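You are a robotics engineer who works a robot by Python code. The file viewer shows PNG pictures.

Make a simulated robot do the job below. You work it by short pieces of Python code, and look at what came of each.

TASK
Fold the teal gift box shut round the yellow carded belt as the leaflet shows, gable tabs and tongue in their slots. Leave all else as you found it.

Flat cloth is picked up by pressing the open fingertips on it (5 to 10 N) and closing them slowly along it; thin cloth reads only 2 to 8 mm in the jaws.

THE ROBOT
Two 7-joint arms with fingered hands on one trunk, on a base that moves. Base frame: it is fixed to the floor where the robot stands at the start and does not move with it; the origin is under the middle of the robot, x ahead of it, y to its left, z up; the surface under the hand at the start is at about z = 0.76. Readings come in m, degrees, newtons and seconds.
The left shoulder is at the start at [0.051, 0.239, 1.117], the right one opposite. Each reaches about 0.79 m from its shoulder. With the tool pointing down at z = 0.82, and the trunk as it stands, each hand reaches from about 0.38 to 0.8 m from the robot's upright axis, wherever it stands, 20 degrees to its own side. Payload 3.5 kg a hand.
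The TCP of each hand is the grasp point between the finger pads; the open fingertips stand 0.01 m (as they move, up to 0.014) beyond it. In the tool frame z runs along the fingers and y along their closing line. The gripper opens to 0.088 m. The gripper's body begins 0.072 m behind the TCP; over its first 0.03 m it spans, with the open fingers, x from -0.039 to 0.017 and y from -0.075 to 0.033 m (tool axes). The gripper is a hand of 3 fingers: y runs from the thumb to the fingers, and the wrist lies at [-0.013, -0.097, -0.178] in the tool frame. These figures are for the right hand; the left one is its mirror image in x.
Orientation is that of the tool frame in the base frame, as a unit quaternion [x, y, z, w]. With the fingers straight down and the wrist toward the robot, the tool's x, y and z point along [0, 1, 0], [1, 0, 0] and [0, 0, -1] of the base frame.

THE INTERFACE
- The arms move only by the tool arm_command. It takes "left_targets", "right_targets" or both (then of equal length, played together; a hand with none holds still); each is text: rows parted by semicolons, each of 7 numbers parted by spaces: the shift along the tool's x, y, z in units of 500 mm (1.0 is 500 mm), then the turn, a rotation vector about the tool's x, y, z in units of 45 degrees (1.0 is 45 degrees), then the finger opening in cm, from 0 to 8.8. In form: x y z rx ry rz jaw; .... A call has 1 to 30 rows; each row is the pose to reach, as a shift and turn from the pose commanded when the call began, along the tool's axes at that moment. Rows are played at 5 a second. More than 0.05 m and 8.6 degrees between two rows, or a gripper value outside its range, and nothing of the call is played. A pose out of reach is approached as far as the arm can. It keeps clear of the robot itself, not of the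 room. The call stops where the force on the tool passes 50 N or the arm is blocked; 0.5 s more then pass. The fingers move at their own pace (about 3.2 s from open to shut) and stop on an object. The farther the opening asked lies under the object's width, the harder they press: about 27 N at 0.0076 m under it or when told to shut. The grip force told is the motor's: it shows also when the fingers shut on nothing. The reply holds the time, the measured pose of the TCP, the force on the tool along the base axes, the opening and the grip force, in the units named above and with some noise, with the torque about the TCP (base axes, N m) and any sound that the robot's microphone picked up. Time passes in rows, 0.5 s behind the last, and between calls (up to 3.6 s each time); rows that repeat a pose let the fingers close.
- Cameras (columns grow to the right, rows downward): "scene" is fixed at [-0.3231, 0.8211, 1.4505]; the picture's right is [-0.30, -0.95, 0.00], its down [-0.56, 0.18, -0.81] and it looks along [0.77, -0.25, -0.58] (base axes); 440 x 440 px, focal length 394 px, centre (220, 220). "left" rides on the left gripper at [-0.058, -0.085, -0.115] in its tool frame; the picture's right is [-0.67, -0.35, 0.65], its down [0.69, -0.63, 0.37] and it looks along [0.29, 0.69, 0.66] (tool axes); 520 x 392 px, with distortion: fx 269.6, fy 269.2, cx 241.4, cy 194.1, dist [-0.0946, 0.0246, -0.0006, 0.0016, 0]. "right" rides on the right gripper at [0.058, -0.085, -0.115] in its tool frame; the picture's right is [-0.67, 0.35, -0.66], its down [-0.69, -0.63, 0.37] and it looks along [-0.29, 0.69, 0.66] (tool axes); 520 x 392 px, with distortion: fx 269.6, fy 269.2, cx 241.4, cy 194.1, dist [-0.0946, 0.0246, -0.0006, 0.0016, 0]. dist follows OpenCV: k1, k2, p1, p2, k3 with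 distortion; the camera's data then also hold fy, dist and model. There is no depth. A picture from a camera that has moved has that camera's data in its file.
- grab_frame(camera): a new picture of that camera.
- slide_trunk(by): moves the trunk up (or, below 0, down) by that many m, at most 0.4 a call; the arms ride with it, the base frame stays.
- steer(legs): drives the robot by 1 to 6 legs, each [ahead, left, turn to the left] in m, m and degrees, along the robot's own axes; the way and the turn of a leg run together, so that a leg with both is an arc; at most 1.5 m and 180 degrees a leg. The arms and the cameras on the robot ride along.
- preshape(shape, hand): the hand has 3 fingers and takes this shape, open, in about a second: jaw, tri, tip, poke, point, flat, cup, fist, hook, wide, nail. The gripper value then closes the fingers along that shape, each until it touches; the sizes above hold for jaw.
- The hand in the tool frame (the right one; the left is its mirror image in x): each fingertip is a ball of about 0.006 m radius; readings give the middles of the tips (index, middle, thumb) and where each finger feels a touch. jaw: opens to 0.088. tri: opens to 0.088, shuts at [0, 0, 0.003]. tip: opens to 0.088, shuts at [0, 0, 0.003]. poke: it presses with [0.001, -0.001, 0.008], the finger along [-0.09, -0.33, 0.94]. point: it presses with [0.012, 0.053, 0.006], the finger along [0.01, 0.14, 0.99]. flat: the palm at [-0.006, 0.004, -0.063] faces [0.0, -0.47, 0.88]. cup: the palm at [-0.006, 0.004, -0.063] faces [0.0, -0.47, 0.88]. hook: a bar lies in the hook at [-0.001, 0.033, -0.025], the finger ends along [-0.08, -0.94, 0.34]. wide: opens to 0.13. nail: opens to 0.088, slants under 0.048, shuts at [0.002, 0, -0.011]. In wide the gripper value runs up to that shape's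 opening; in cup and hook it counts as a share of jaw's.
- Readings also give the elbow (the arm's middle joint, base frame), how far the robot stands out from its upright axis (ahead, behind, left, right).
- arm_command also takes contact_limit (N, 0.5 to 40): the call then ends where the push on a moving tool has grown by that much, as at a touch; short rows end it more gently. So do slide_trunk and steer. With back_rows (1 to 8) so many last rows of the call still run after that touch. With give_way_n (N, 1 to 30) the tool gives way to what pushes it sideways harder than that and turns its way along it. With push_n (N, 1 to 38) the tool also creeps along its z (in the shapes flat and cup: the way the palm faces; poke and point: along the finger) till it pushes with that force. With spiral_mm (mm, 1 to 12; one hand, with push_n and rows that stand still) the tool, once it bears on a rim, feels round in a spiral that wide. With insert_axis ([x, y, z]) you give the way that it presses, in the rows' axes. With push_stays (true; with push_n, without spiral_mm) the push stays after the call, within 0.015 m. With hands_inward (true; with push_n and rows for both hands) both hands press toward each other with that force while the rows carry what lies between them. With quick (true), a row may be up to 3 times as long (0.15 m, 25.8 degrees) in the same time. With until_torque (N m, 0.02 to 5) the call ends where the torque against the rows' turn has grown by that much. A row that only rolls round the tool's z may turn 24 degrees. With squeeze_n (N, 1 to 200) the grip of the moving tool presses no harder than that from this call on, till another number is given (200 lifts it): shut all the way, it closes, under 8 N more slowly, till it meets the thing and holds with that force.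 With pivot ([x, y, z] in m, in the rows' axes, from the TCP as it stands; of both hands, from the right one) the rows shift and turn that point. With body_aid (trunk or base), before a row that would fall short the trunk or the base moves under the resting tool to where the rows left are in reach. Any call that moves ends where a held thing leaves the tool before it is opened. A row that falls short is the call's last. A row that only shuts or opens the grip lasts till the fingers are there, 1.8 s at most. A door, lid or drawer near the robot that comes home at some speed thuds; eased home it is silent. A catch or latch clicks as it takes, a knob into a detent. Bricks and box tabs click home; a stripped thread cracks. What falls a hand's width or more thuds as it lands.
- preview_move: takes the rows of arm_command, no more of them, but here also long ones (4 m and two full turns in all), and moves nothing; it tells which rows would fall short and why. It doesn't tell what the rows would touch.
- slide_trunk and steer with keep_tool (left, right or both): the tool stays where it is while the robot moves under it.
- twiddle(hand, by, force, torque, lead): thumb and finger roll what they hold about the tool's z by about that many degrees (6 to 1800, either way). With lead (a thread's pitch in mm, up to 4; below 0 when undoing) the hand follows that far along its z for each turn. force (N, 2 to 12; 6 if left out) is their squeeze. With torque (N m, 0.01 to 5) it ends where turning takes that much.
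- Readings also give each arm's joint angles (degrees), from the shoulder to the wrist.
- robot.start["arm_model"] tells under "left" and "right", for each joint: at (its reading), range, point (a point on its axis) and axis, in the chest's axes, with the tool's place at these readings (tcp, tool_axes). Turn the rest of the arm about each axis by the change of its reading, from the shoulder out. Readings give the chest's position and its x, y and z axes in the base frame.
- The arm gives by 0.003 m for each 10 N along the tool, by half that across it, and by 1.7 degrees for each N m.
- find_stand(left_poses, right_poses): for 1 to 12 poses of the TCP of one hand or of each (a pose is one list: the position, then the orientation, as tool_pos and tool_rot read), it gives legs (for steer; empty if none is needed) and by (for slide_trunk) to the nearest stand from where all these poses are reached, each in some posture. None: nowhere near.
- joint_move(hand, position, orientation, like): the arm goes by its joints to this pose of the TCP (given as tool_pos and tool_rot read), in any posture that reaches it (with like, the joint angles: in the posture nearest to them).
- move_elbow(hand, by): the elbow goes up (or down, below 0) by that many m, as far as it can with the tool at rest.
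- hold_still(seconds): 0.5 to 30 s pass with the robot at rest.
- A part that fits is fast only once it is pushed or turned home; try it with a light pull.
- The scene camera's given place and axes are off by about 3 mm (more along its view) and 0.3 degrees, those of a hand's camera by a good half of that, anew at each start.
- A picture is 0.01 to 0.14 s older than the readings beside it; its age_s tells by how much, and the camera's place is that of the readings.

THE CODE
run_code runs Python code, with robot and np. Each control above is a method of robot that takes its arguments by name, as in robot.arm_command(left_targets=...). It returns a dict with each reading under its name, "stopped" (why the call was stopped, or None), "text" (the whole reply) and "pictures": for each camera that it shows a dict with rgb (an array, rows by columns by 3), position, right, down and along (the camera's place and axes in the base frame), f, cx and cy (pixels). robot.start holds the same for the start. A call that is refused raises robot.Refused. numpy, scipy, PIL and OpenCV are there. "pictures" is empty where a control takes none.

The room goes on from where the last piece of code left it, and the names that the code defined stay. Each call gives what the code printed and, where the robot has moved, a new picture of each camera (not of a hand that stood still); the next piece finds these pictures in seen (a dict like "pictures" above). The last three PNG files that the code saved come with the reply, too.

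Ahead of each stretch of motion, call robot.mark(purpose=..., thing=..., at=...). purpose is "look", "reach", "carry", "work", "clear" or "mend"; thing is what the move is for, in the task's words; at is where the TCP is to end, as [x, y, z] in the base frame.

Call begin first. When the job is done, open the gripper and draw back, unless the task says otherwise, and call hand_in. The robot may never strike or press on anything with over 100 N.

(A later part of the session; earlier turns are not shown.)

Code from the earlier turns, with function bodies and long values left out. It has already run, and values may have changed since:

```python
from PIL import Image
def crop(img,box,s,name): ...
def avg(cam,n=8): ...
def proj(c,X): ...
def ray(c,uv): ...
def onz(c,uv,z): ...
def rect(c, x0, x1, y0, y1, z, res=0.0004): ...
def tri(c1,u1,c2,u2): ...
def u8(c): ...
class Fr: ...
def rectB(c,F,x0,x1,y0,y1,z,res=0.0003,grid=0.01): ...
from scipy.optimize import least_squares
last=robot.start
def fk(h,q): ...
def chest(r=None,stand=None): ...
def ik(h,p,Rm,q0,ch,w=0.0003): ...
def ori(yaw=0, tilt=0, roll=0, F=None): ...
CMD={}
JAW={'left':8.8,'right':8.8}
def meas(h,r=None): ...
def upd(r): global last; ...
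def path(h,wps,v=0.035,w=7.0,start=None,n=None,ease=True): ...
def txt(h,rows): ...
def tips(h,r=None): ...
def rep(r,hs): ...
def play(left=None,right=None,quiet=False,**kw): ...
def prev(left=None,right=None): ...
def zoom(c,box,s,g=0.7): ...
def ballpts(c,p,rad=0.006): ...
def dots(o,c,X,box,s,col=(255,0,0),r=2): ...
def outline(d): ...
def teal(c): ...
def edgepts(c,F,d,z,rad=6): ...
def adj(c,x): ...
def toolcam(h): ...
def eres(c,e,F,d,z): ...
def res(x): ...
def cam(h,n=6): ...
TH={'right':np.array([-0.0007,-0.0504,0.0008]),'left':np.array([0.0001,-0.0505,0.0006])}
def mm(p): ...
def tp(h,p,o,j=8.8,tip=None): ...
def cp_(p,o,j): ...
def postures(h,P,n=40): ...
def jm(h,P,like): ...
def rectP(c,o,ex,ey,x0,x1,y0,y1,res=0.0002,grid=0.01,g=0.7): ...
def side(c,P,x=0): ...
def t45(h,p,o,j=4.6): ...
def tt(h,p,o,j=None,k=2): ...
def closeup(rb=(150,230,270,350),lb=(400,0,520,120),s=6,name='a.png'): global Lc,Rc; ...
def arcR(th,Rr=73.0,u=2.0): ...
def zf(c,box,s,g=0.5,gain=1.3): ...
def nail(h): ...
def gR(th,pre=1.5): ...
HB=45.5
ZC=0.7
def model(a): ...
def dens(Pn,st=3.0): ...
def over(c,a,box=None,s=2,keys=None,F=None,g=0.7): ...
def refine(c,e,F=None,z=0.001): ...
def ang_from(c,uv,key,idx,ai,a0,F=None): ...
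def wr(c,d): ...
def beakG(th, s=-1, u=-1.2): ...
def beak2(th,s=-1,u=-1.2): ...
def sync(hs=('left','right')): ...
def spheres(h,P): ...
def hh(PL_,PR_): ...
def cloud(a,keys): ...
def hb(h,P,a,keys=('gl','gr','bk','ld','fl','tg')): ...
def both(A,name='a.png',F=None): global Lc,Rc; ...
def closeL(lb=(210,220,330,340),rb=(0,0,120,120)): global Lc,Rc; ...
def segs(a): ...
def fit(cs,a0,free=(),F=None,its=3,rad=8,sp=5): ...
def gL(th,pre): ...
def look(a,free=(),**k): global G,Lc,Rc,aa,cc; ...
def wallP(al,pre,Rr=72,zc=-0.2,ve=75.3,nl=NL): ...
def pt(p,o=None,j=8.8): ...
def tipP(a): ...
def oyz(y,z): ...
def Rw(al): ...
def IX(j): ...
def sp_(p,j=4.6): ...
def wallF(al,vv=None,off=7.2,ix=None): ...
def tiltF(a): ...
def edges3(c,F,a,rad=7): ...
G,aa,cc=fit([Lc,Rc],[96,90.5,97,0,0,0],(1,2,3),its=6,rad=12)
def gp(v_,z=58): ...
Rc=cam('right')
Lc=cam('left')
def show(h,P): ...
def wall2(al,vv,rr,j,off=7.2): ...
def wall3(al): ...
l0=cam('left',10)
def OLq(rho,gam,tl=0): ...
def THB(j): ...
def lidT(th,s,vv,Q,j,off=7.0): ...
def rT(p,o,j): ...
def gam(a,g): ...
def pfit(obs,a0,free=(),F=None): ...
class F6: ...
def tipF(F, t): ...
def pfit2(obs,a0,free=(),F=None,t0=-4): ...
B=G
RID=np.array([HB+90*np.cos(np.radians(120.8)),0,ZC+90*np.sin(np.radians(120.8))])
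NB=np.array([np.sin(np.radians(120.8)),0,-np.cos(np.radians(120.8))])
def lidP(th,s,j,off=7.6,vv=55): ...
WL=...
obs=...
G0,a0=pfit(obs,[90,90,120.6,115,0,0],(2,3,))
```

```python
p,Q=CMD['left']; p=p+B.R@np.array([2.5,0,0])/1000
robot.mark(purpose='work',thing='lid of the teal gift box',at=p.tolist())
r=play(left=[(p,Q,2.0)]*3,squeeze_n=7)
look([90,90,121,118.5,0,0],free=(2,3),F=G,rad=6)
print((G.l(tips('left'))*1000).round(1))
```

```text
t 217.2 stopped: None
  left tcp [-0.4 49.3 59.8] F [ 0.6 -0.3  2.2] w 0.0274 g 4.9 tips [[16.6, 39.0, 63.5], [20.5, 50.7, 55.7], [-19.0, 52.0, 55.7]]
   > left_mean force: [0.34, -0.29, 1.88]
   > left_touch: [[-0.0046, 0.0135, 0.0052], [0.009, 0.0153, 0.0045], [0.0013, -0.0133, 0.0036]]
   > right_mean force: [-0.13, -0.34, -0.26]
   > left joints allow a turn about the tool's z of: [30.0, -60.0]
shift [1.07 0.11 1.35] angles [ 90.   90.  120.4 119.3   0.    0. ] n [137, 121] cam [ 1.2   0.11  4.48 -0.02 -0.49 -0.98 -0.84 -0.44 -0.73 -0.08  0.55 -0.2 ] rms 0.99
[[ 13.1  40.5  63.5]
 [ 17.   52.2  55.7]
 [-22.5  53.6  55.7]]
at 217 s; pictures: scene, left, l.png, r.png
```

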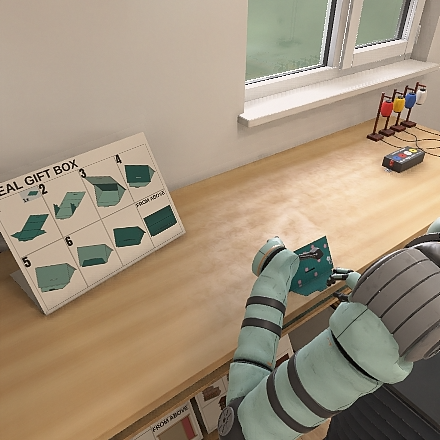

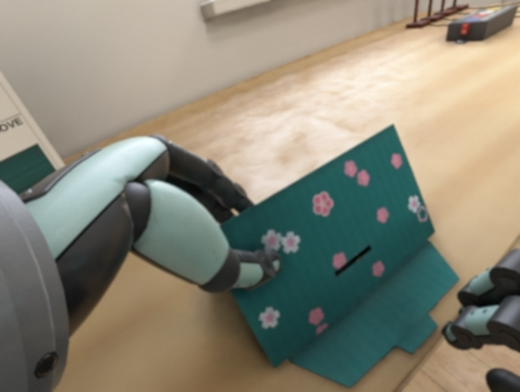

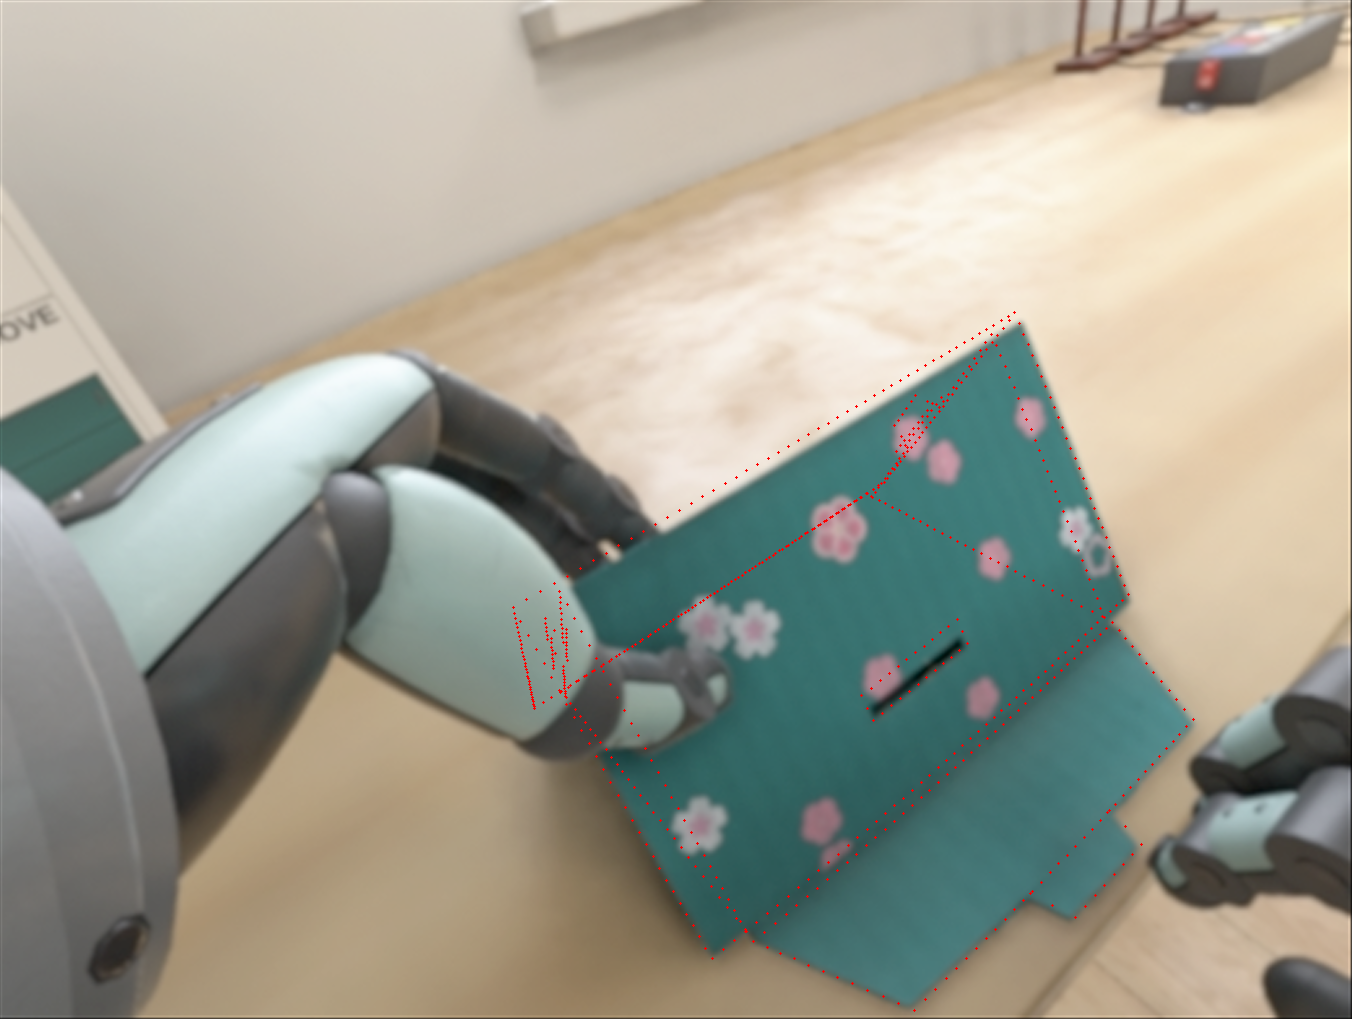

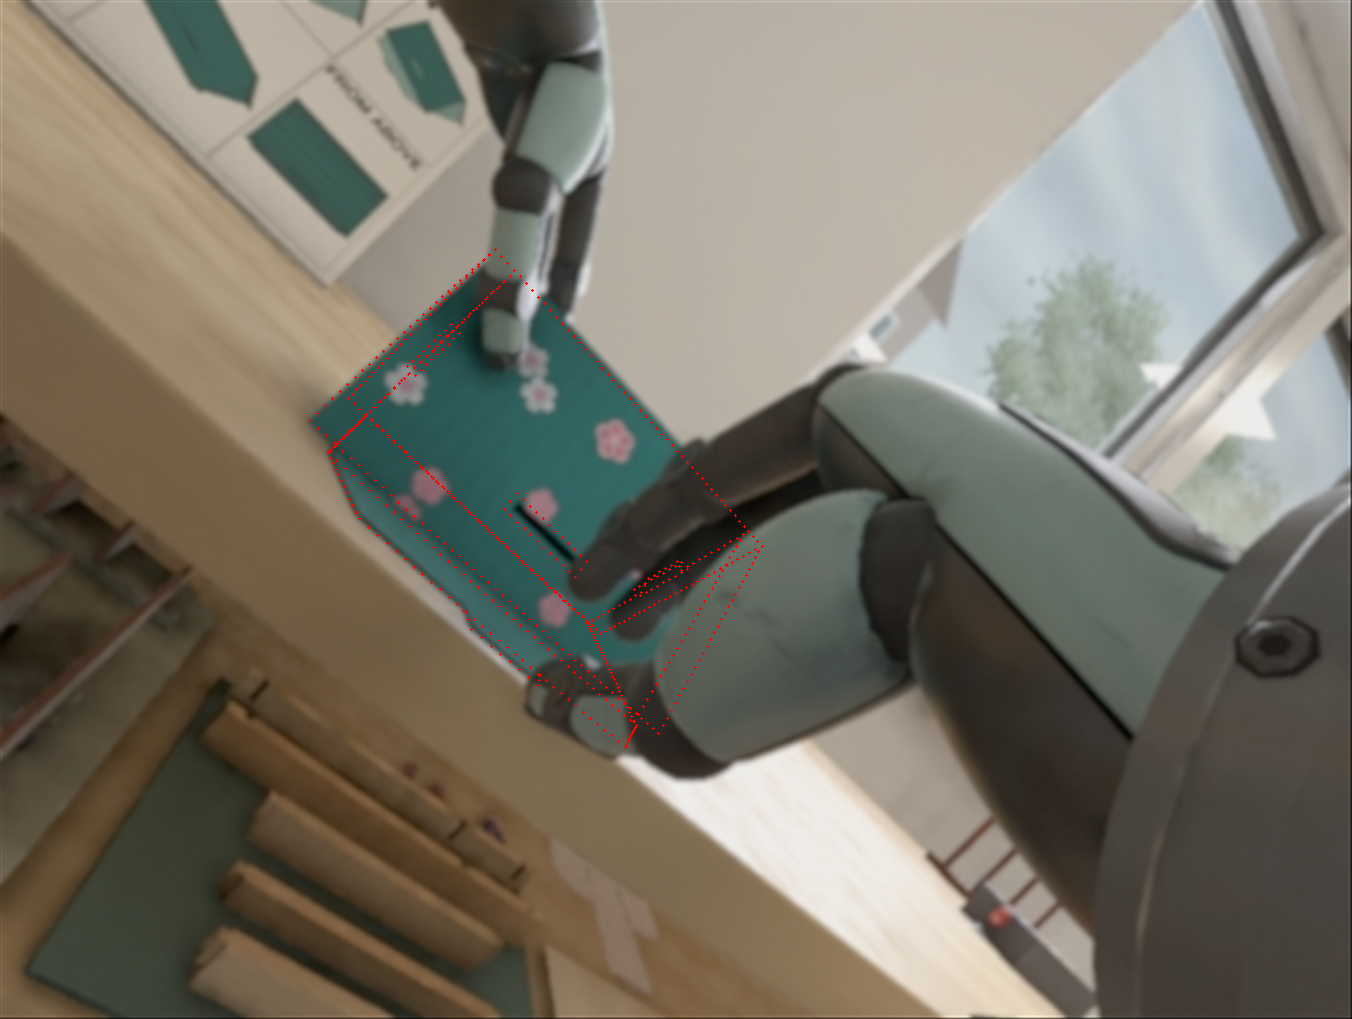

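```python
Lc=cam('left',12); Rc=cam('right',12)
obs=[(Lc,'fl',2,(911,1006)),(Lc,'fl',1,(1191,720)),(Lc,'tg',1,(1136,845)),(Lc,'tg',2,(1073,919)),(Lc,'tg',3,(1029,899)),(Lc,'tg',0,(1113,812)),(Lc,'fl',3,(748,934)),(Lc,'fl',0,(1112,620)),(Rc,'fl',3,(331,447)),(Rc,'fl',2,(359,515))]
G0,a0=pfit(obs,[90,90,120.6,119.5,0,0],(),F=G)
print((G0.l(tips('left'))*1000).round(1))
bl=(700*10//26,560*10//26,520,392)
o=over(Lc,a0,bl,5.5,F=G0); dots(o,Lc,tips('right'),bl,5.5,r=3); Image.fromarray(o).save('l.png')
br=(100,130,300,310)
o=over(Rc,a0,br,6.5,F=G0); dots(o,Rc,tips('right'),br,6.5,r=3); Image.fromarray(o).save('r.png')
print((G0.l(onz(Lc,np.array([(1030,1015),(1345,612)])/2.6,0.76))*1000).round(1))
```

```text
[-3.3  0.4 -1.8] [ 0.1 -0.3  0.7  0.6  0.9  0.  -0.5 -1.1 -0.7 -2.5 -2.  -0.5  2.6  0.9  1.1  1.5 -2.1  0.8 -2.5 -0.8]
[[ 15.1  40.6  63.5]
 [ 18.7  52.4  55.7]
 [-20.9  52.7  55.7]]
[[ -89.3   33.2    0. ]
 [ -83.  -109.6    0. ]]
at 217 s; pictures: l.png, r.png
```

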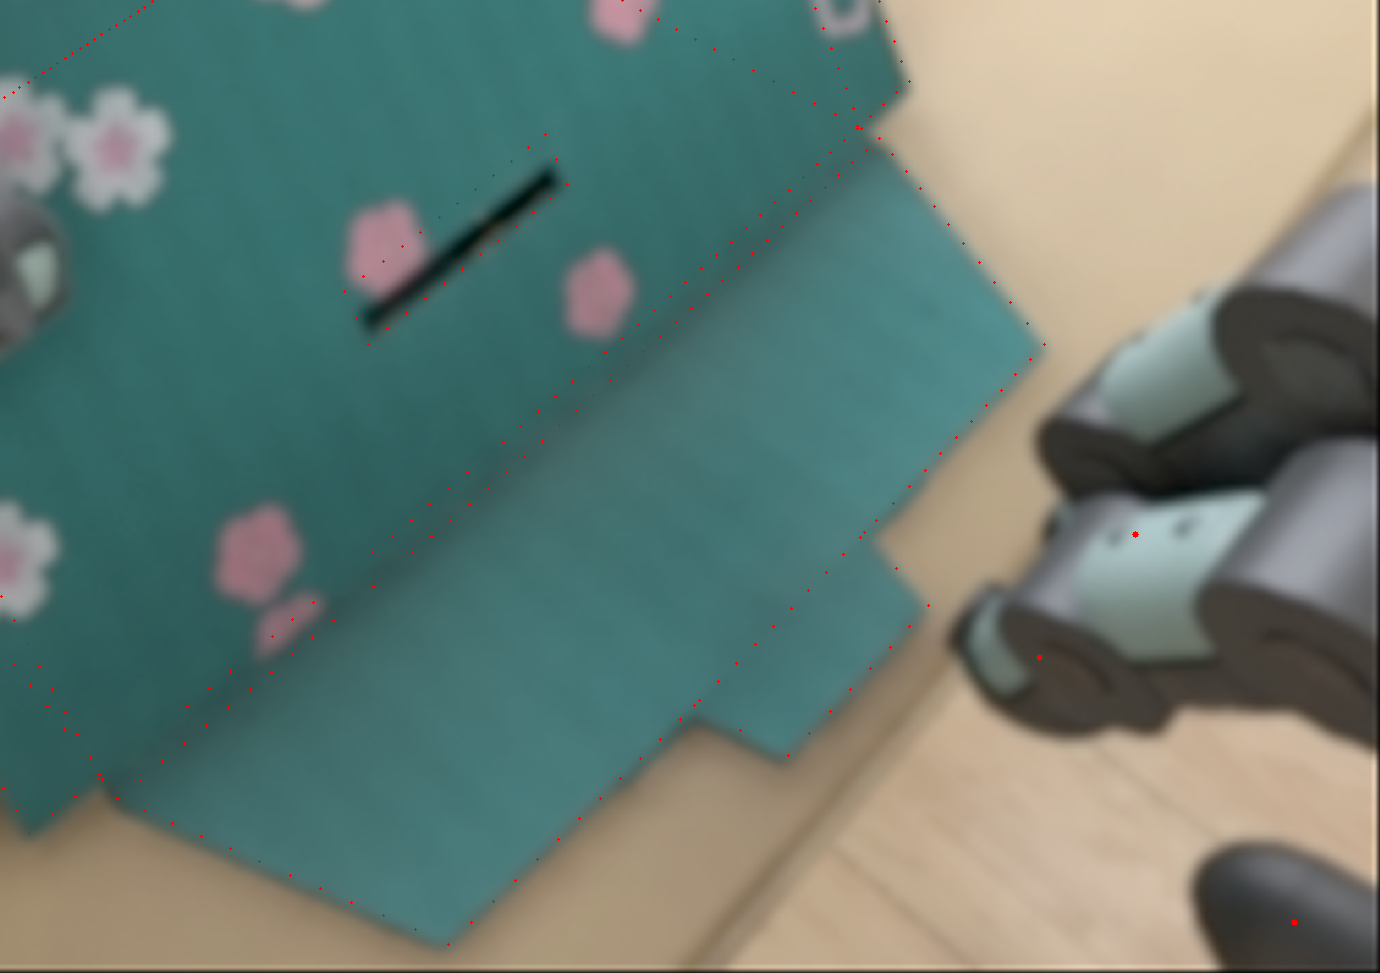

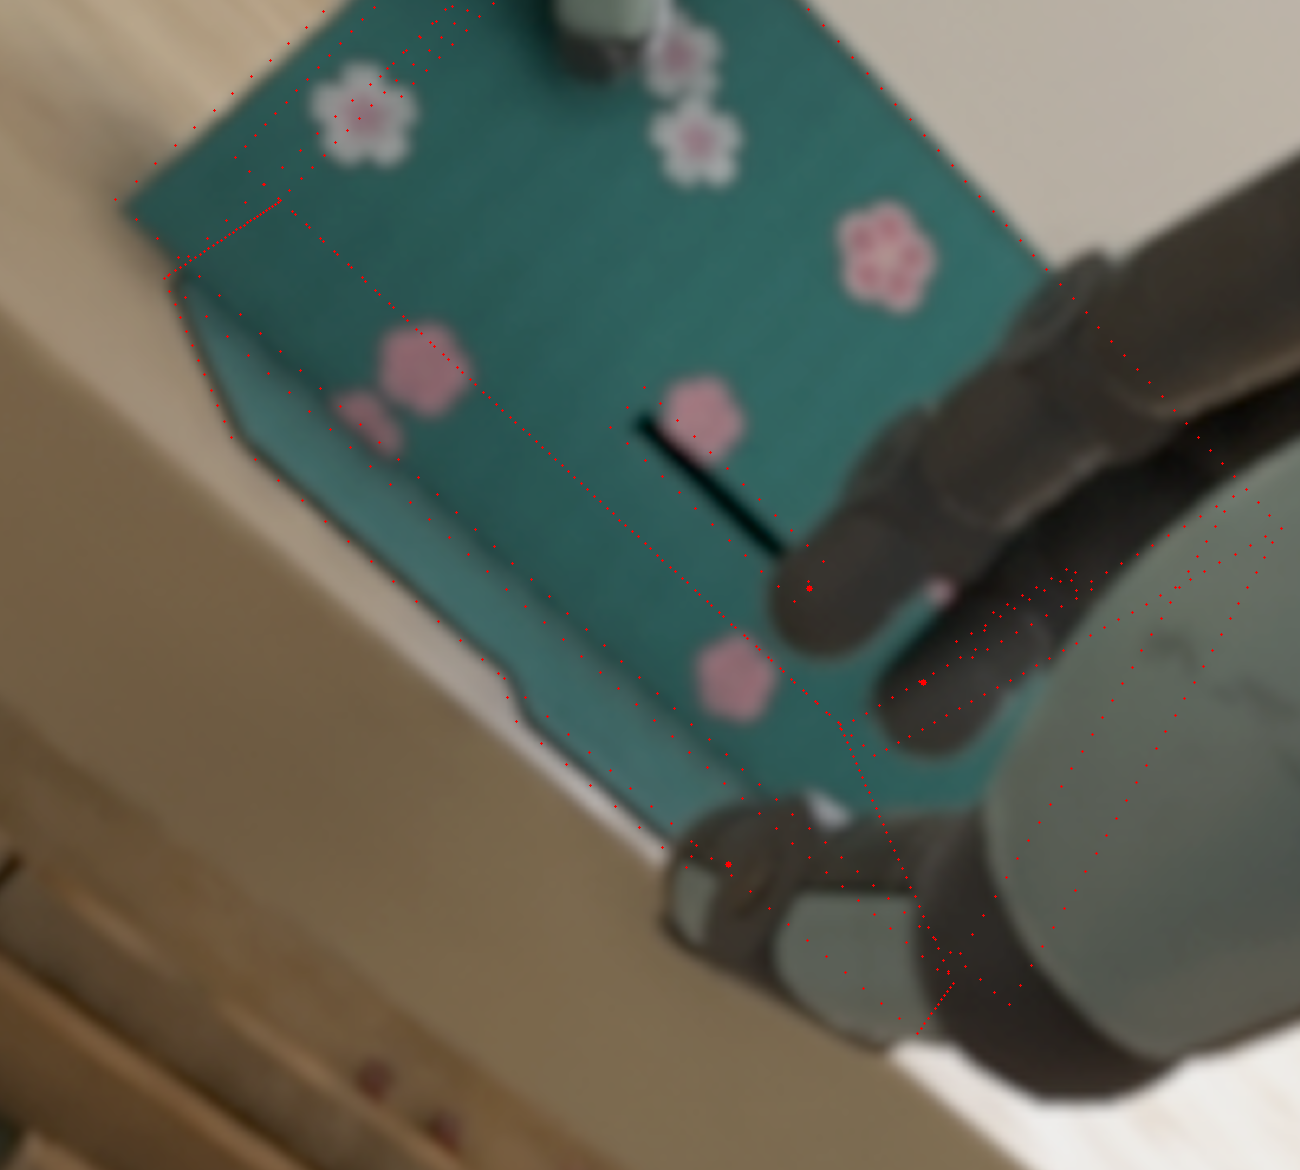

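```python
print(TH, last['right_fingertips'])
Image.fromarray(zoom(l0,(300,180,520,320),6)).save('a.png')
Image.fromarray(zoom(Rc,(190,180,330,310),9,0.55)).save('r.png')
print(B.l(l0['position'])*1000)
```

```text
{'right': array([-0.0007, -0.0504,  0.0008]), 'left': array([ 0.0001, -0.0505,  0.0006])} [[0.0054, 0.0137, 0.003], [-0.0094, 0.0148, 0.0026], [0.0001, -0.0141, 0.002]]
[ 21.0453 179.3289 152.3219]
at 217 s; pictures: a.png, r.png
```

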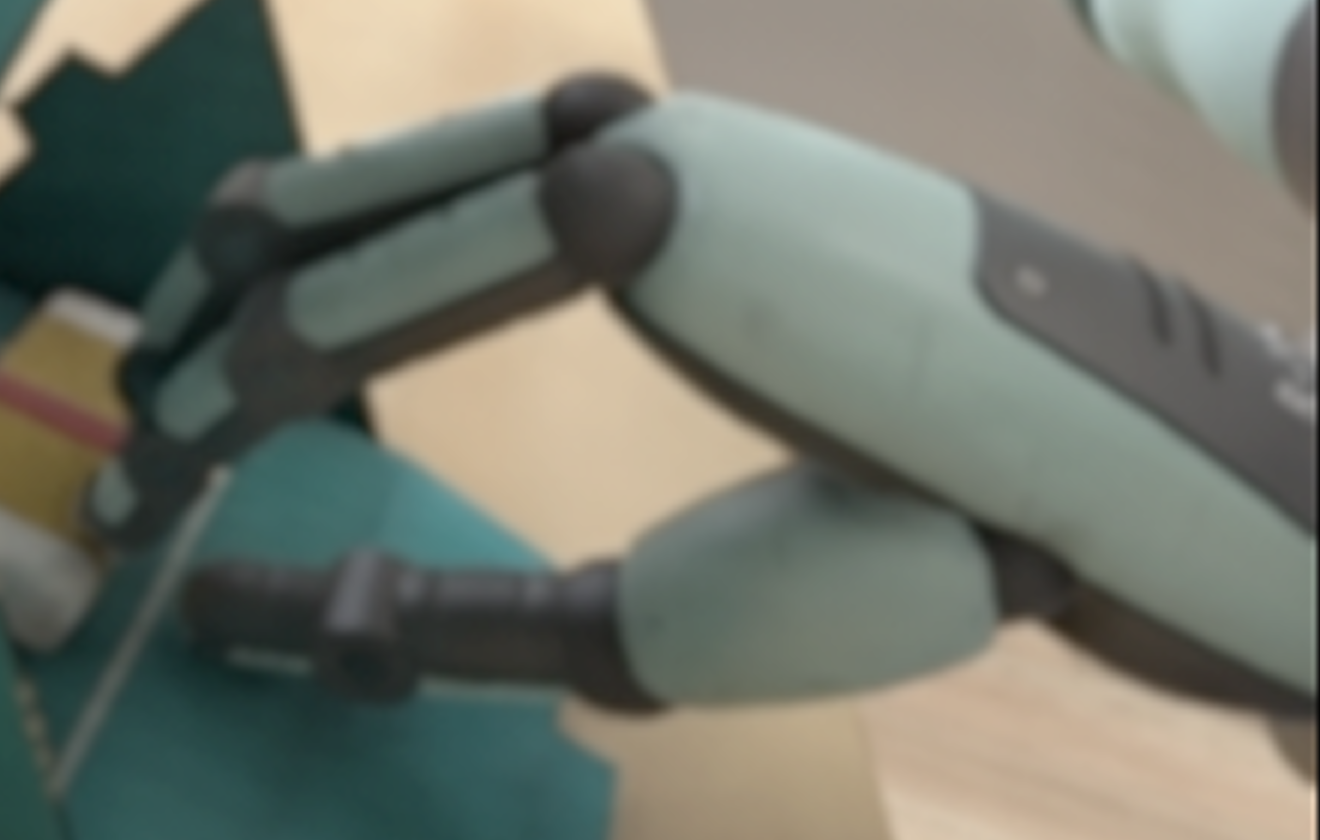

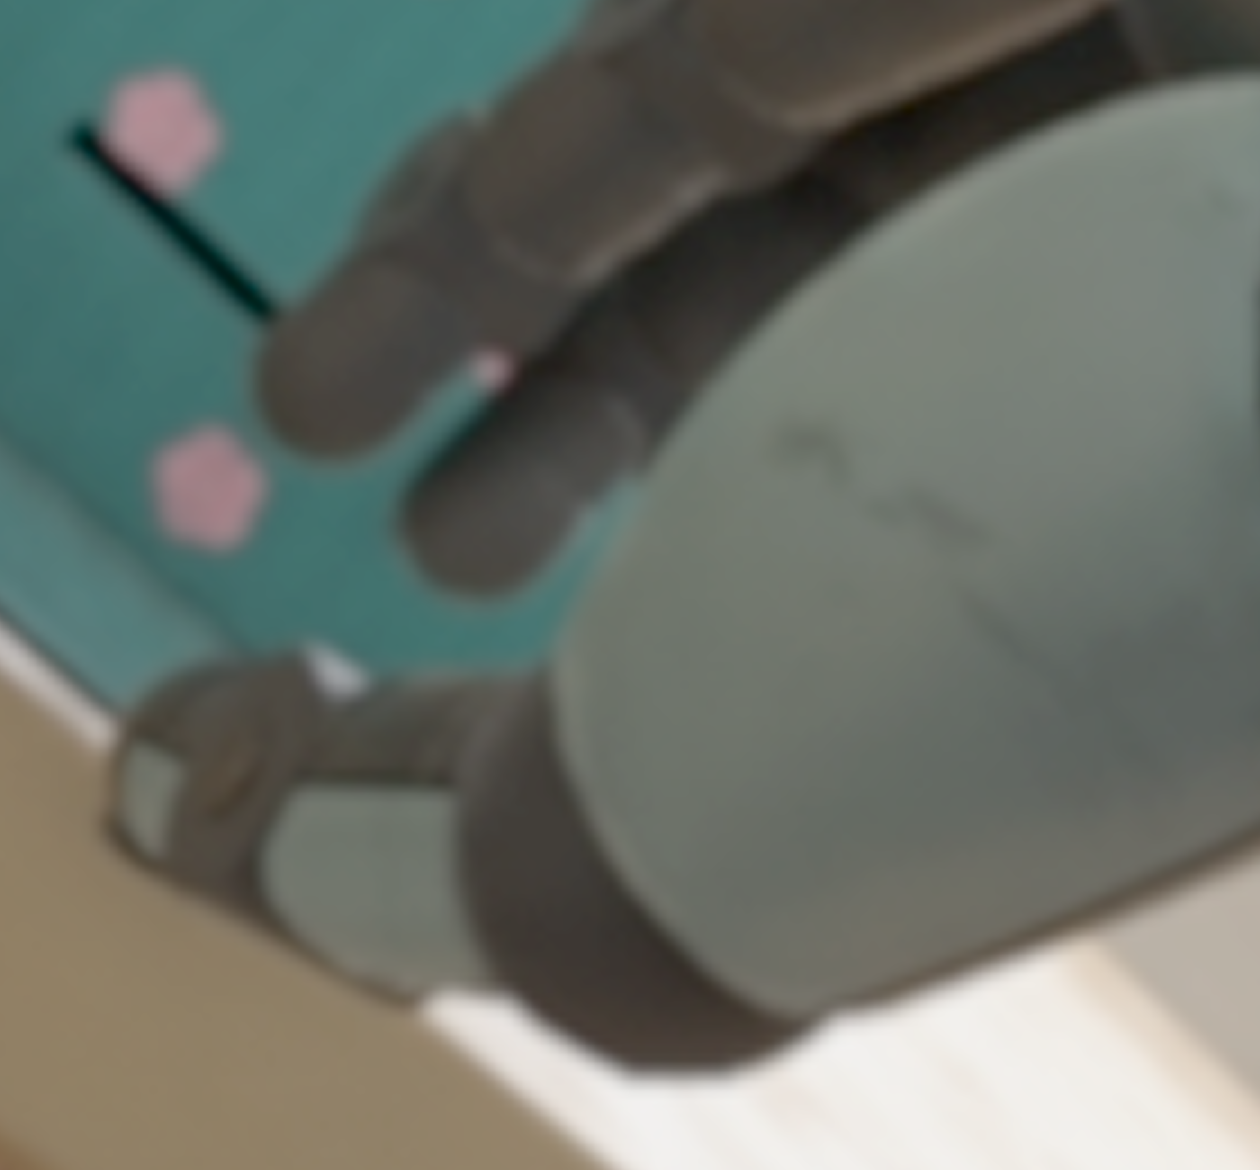

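```python
B=G0
o=B.w([-0.026,0,0]); B2=Fr(o[0],o[1],B.deg+2.0)
def carry(P,Fa,Fb): return (Fb.w(Fa.l(P[0])),Fb.R@Fa.R.T@P[1],P[2])
PL=carry((*CMD['left'],JAW['left']),B,B2)
WL=path('left',[PL],n=8)
B=B2; XC=-74.8
def tg(x,z,tl,j,v=1.0): return rT((XC+x,v,z),(0,tl,0),j)
WR=path('right',[tg(-19,-8.5,44,1.6)],n=8)
prev(left=WL,right=WR)
for P in [tg(-8,10,-3,.67),tg(-7,-8,48,1.2)]: print(robot.preview_move(left_targets=txt('left',[PL]),right_targets=txt('right',[P]))['text'].split('\n')[0],hh(PL,P))
```

```text
every row is in reach
left fingertips at the last pose, as now bent (base frame): [[0.294, 0.443, 0.823], [0.294, 0.454, 0.816], [0.257, 0.442, 0.816]]
right fingertips at the last pose, as now bent (base frame): [[0.223, 0.381, 0.77], [0.227, 0.368, 0.77], [0.204, 0.37, 0.752]]
every row is in reach (26, (51, 51))
every row is in reach (60, (0, 18))
at 217 s; pictures: scene
```

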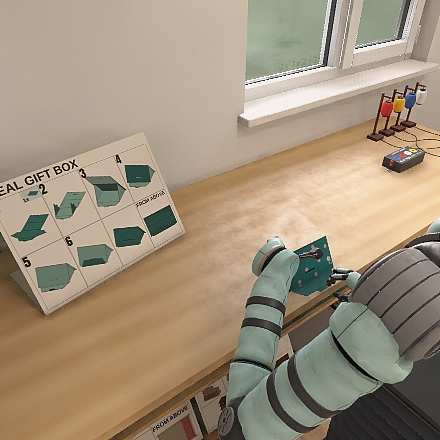

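```python
robot.mark(purpose='carry',thing='teal gift box, flap over the table edge',at=PL[0].tolist())
r=play(left=WL,right=WR)
AS=[90,90,120.6,119.5,0,0]
def view(a=None,F=None,bl=(269,215,520,392),br=(130,150,330,330),ov=True):
    global Lc,Rc
    Lc=cam('left',12); Rc=cam('right',12)
    for c,b,s,n in ((Lc,bl,5.5,'l.png'),(Rc,br,6.5,'r.png')):
        o=over(c,a or AS,b,s,F=F,keys=['fl','tg','ld']) if ov else zoom(c,b,s,0.7)
        if ov: dots(o,c,tips('right'),b,s,r=3)
        Image.fromarray(o).save(n)
view()
```

```text
t 219.3 stopped: None
  left tcp [-1.1 51.1 59.7] F [ 2.4 -0.1  3. ] w 0.026 g 5.1 tips [[14.7, 41.7, 63.3], [19.8, 53.0, 55.6], [-17.6, 53.2, 55.1]]
  right tcp [-85.2   0.9   3.5] F [-0.8 -0.5 -0.1] w 0.0162 g 0.0 tips [[-73.2, 6.2, 10.8], [-72.6, -8.6, 11.8], [-94.0, 1.0, -7.7]]
   > left_touch: [[-0.0044, 0.0133, 0.0048], [0.0108, 0.0153, 0.0047], [0.0006, -0.0143, 0.0028]]
   > left joints allow a turn about the tool's z of: [40.0, -60.0]
   > right joints allow a turn about the tool's z of: [40.0, -130.0]
at 219 s; pictures: scene, right, left, l.png, r.png
```

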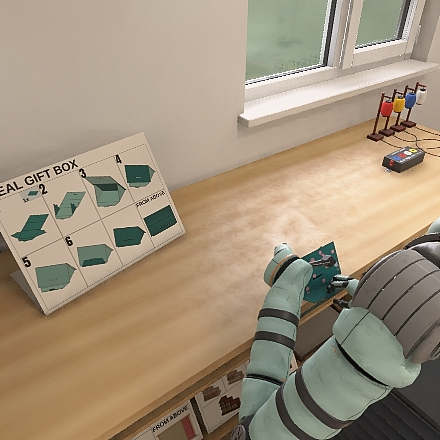

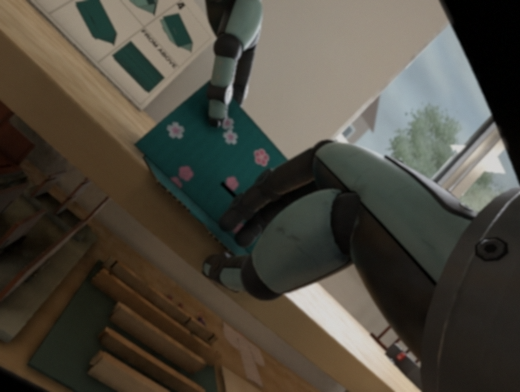

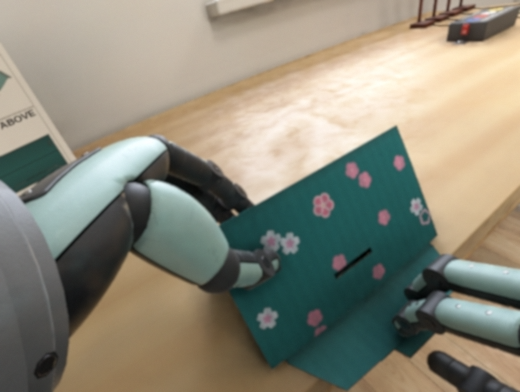

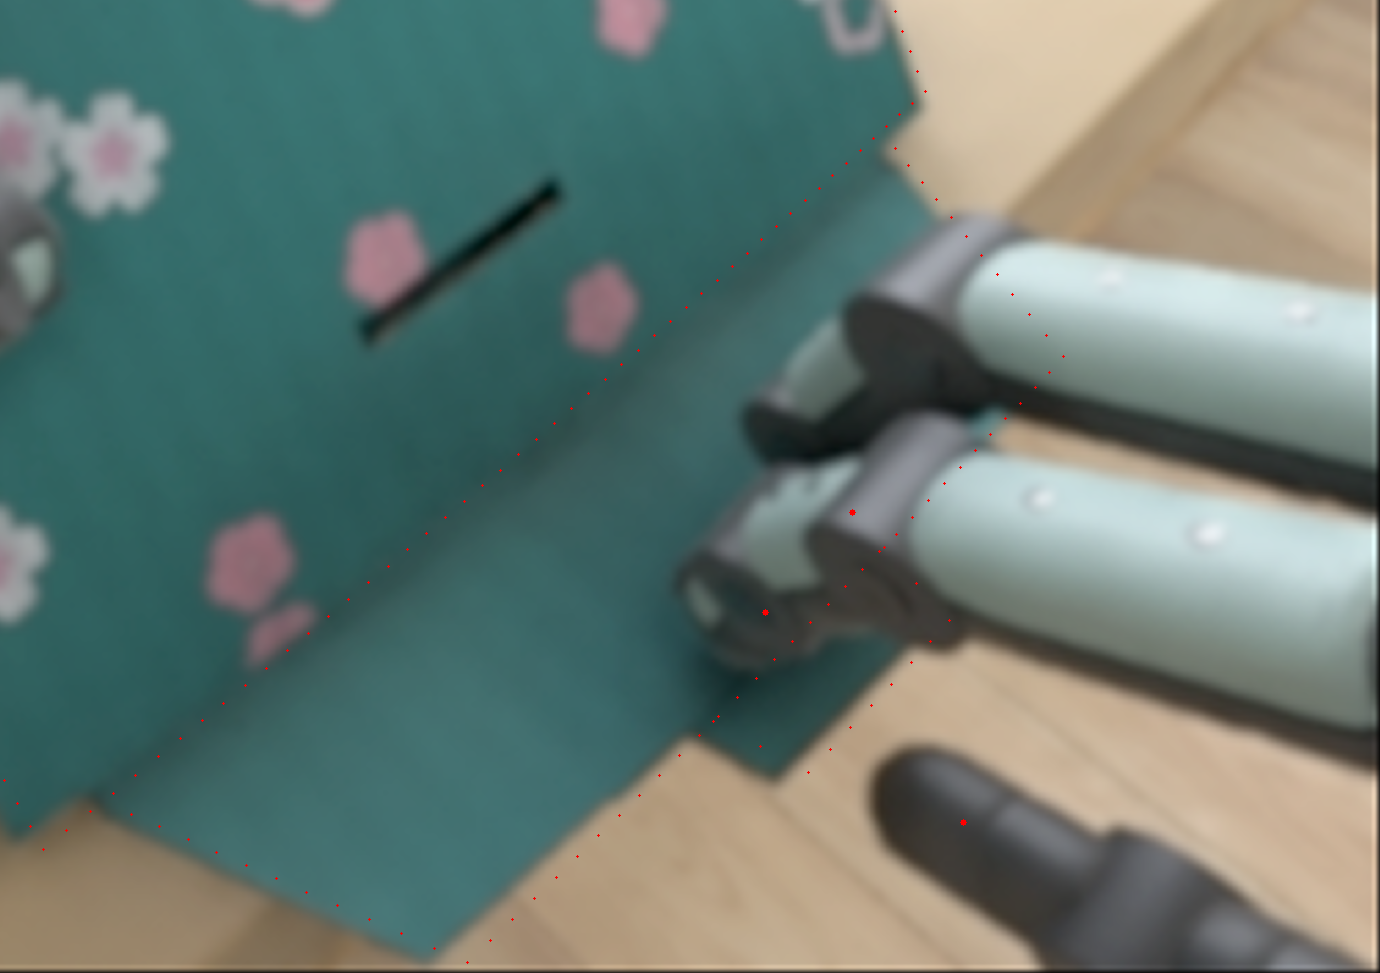

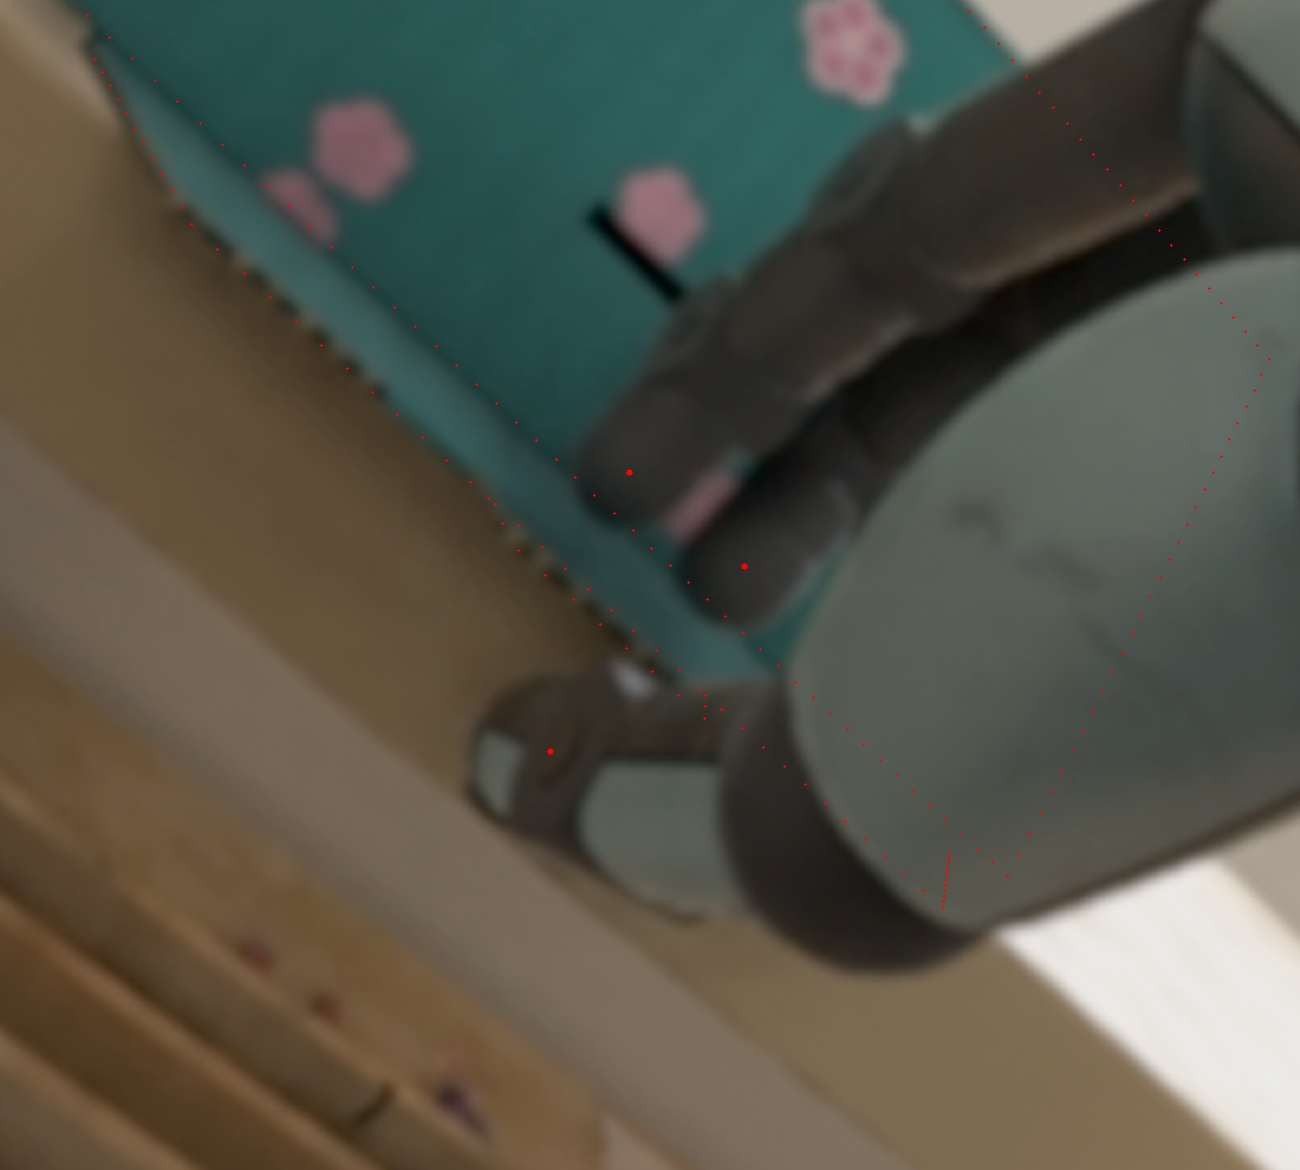

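```python
o=B.w([0.001,0,0]); B=Fr(o[0],o[1],B.deg-1.0)
WR=[tg(-16,-8.5,44,1.6),tg(-11,-8.3,43.5,1.6),tg(-8,-8,43,1.4),tg(-7,-7.2,42,1.0),tg(-7.3,-5.8,40,0.7),tg(-8.5,-3.5,37,0.7),tg(-9.5,-1.3,30,0.7),tg(-10.2,1,23,0.7),tg(-10.2,2.3,19.5,0.7)]
PL=(CMD['left'][0]+[0,0,-0.0015],CMD['left'][1],JAW['left'])
robot.mark(purpose='work',thing='tongue of the teal gift box',at=WR[-1][0].tolist())
r=play(left=path('left',[PL],n=3,ease=False),right=WR)
view()
```

```text
t 221.6 stopped: None
  left tcp [-4.3 50.9 60.4] F [0.1 0.8 5.9] w 0.0262 g 5.2 tips [[11.7, 41.9, 64.0], [16.6, 53.2, 56.3], [-20.8, 52.8, 55.8]]
  right tcp [-77.6   0.3   7.9] F [-1.3 -0.9  1.5] w 0.0081 g 8.2 tips [[-70.4, 4.9, 8.7], [-68.1, -8.9, 9.0], [-83.7, 1.3, 4.8]]
   > left_touch: [[-0.0053, 0.0145, 0.004], [0.0096, 0.0166, 0.0051], [0.0013, -0.014, 0.0047]]
   > right_touch: [[0.0082, 0.0066, 0.0089], -, [0.0004, -0.0021, 0.0028]]
   > left joints allow a turn about the tool's z of: [40.0, -60.0]
   > right joints allow a turn about the tool's z of: [40.0, -150.0]
at 222 s; pictures: scene, right, l.png, r.png
```

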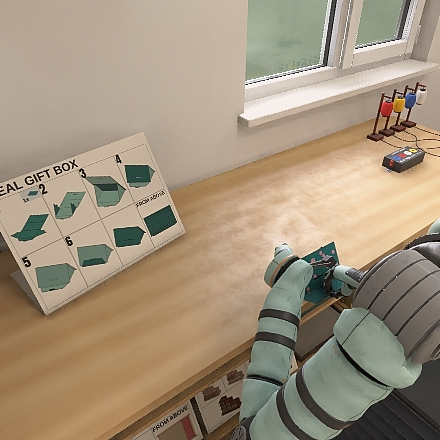

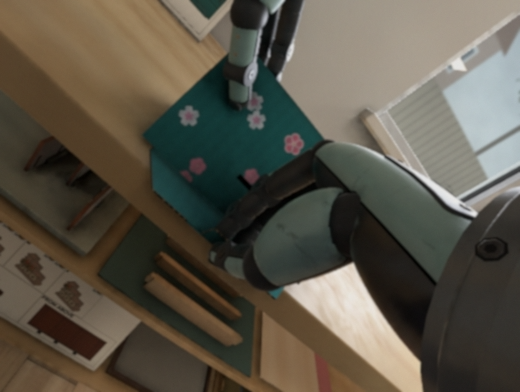

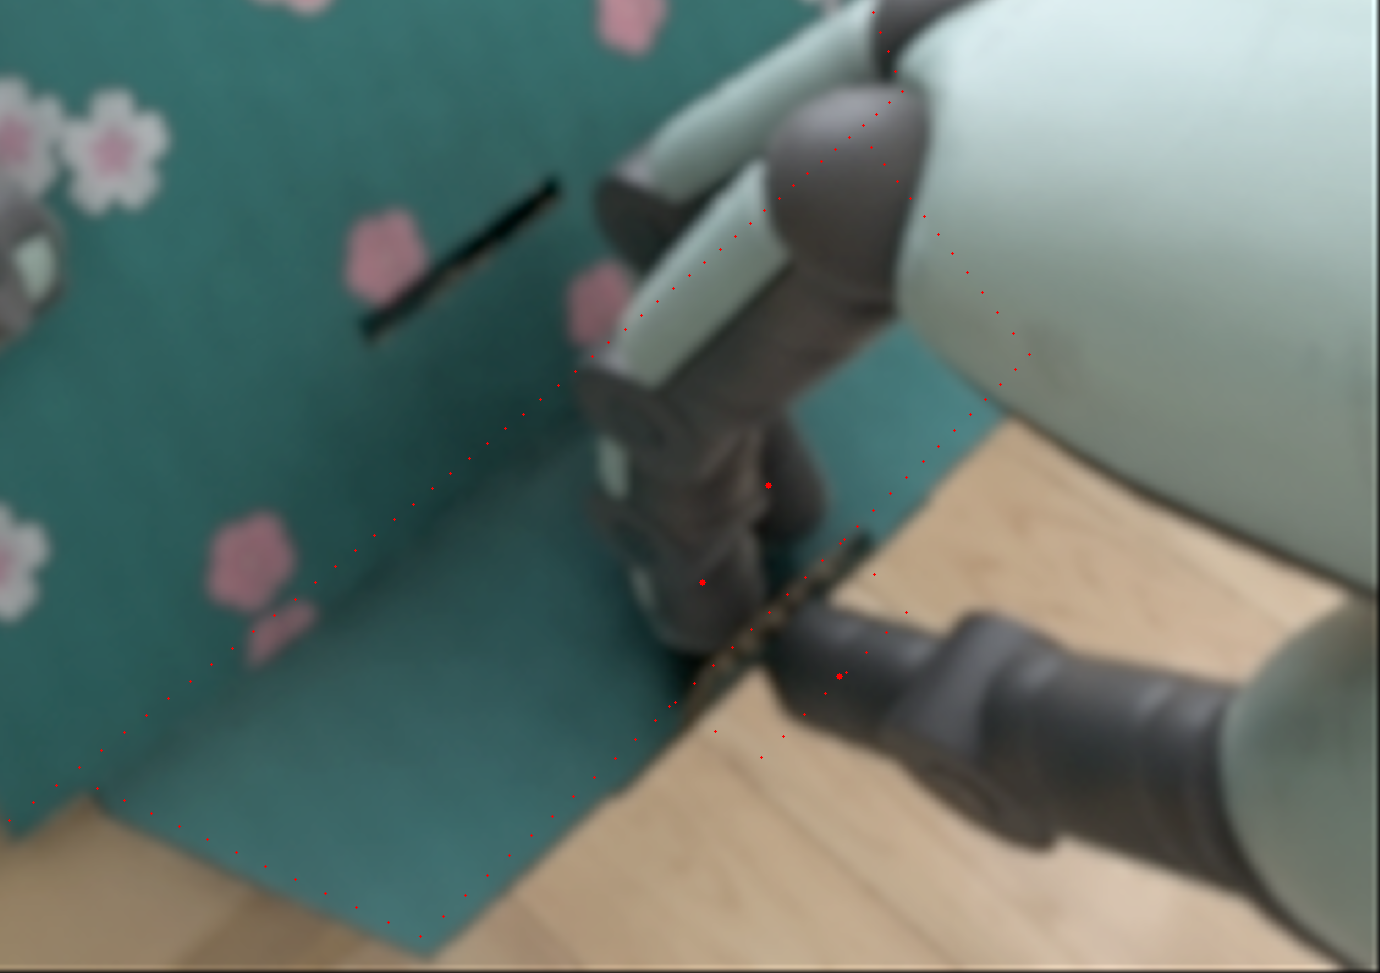

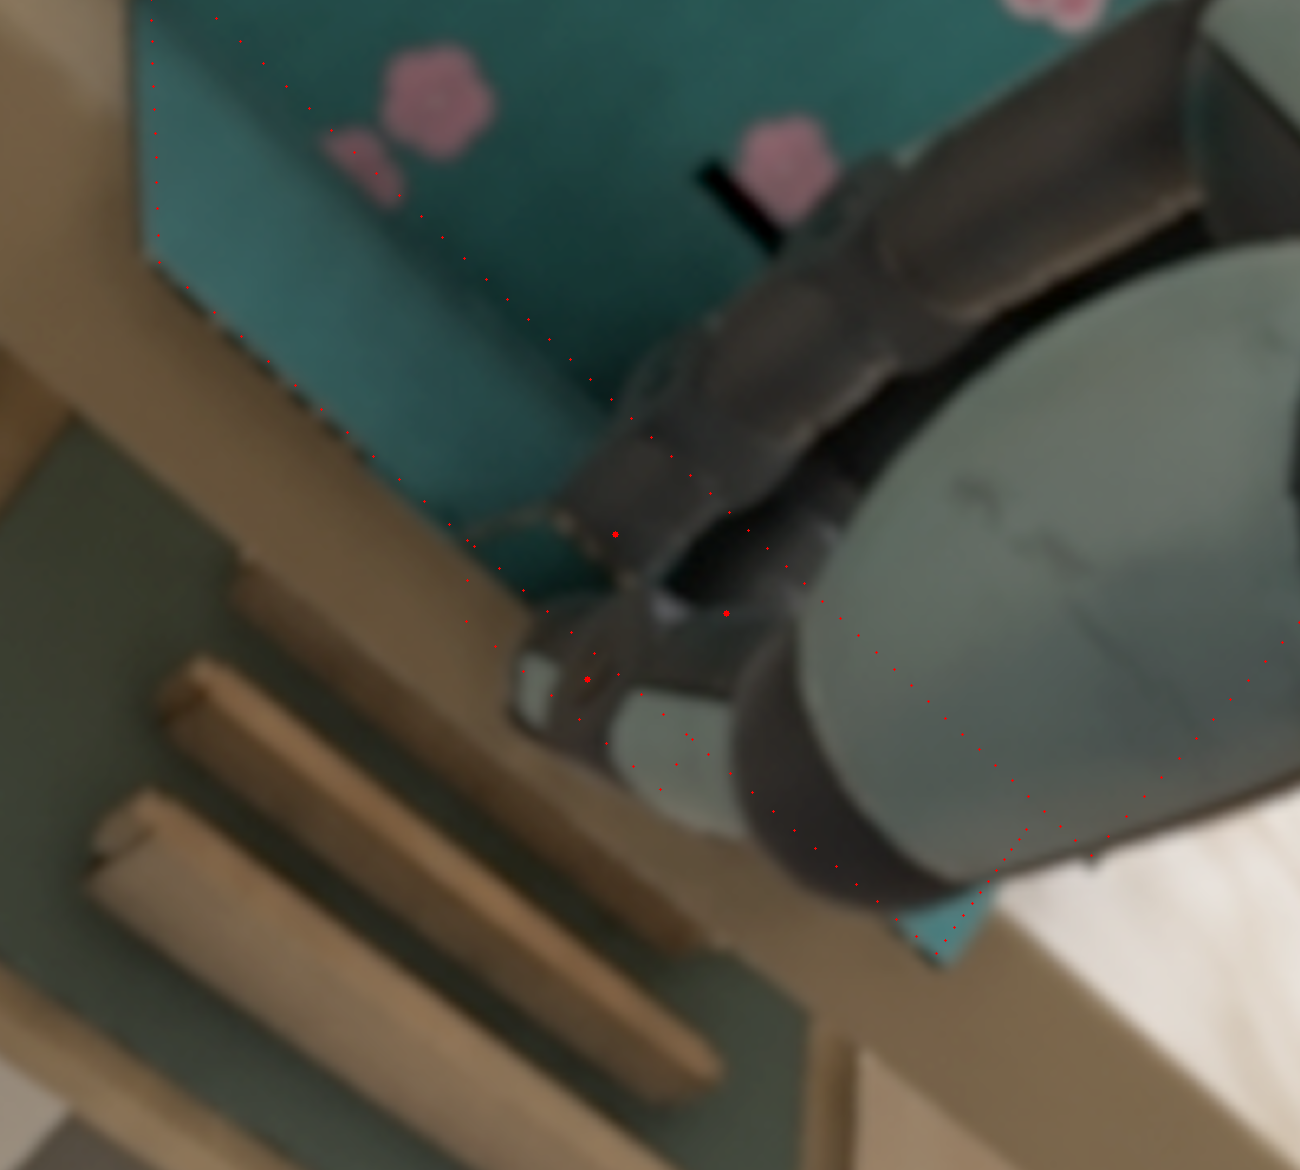

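```python
def Lz(x,y): return np.array([269+x/5.5,215+y/5.5])
def Rz_(x,y): return np.array([130+x/6.5,150+y/6.5])
def pnp(c,obs,a,w=1.0):
    M=model(a)
    def f(x):
        d=adj(c,x); return np.r_[np.concatenate([proj(d,B.w(M[k][i]/1000))-uv for k,i,uv in obs]),w*x/np.array([2,2,1.5,.5,.5,.5])]
    s=least_squares(f,np.zeros(6)); print(s.x.round(2),s.fun[:-6].round(1)); return adj(c,s.x)
view(ov=False)
LB=pnp(Lc,[('fl',2,Lz(428,960)),('fl',3,Lz(88,797)),('ld',2,Lz(14,840)),('ld',1,Lz(922,104)),('fl',0,Lz(884,148)),('tg',3,Lz(688,735)),('tg',2,Lz(778,783)),('bk',1,np.array([397,126]))],AS)
for idx,uv in ((1,Lz(862,535)),(2,Lz(705,672))): print(ang_from(LB,uv,'tg',idx,5,[*AS[:5],75]))
print(ang_from(Rc,Rz_(560,512)+[2.5,0],'tg',2,5,[*AS[:5],75]))
print(B.l(LB['position'])*1000)
```

```text
[-0.29 -0.42  2.17 -0.09 -0.25 -0.55] [-0.1 -0.   2.3  1.2 -0.5 -0.8 -0.   0.1  1.1  2.4 -1.  -1.2 -0.3 -0.2 -1.5 -1.3]
(np.float64(89.68232873981705), array([ 0.1598, -0.211 ]))
(np.float64(94.32469704677587), array([ 0.2552, -0.3057]))
(np.float64(93.2736885109758), array([-2.9043, -0.7765]))
[-105.6053   87.2735  167.9741]
at 222 s; pictures: l.png, r.png
```

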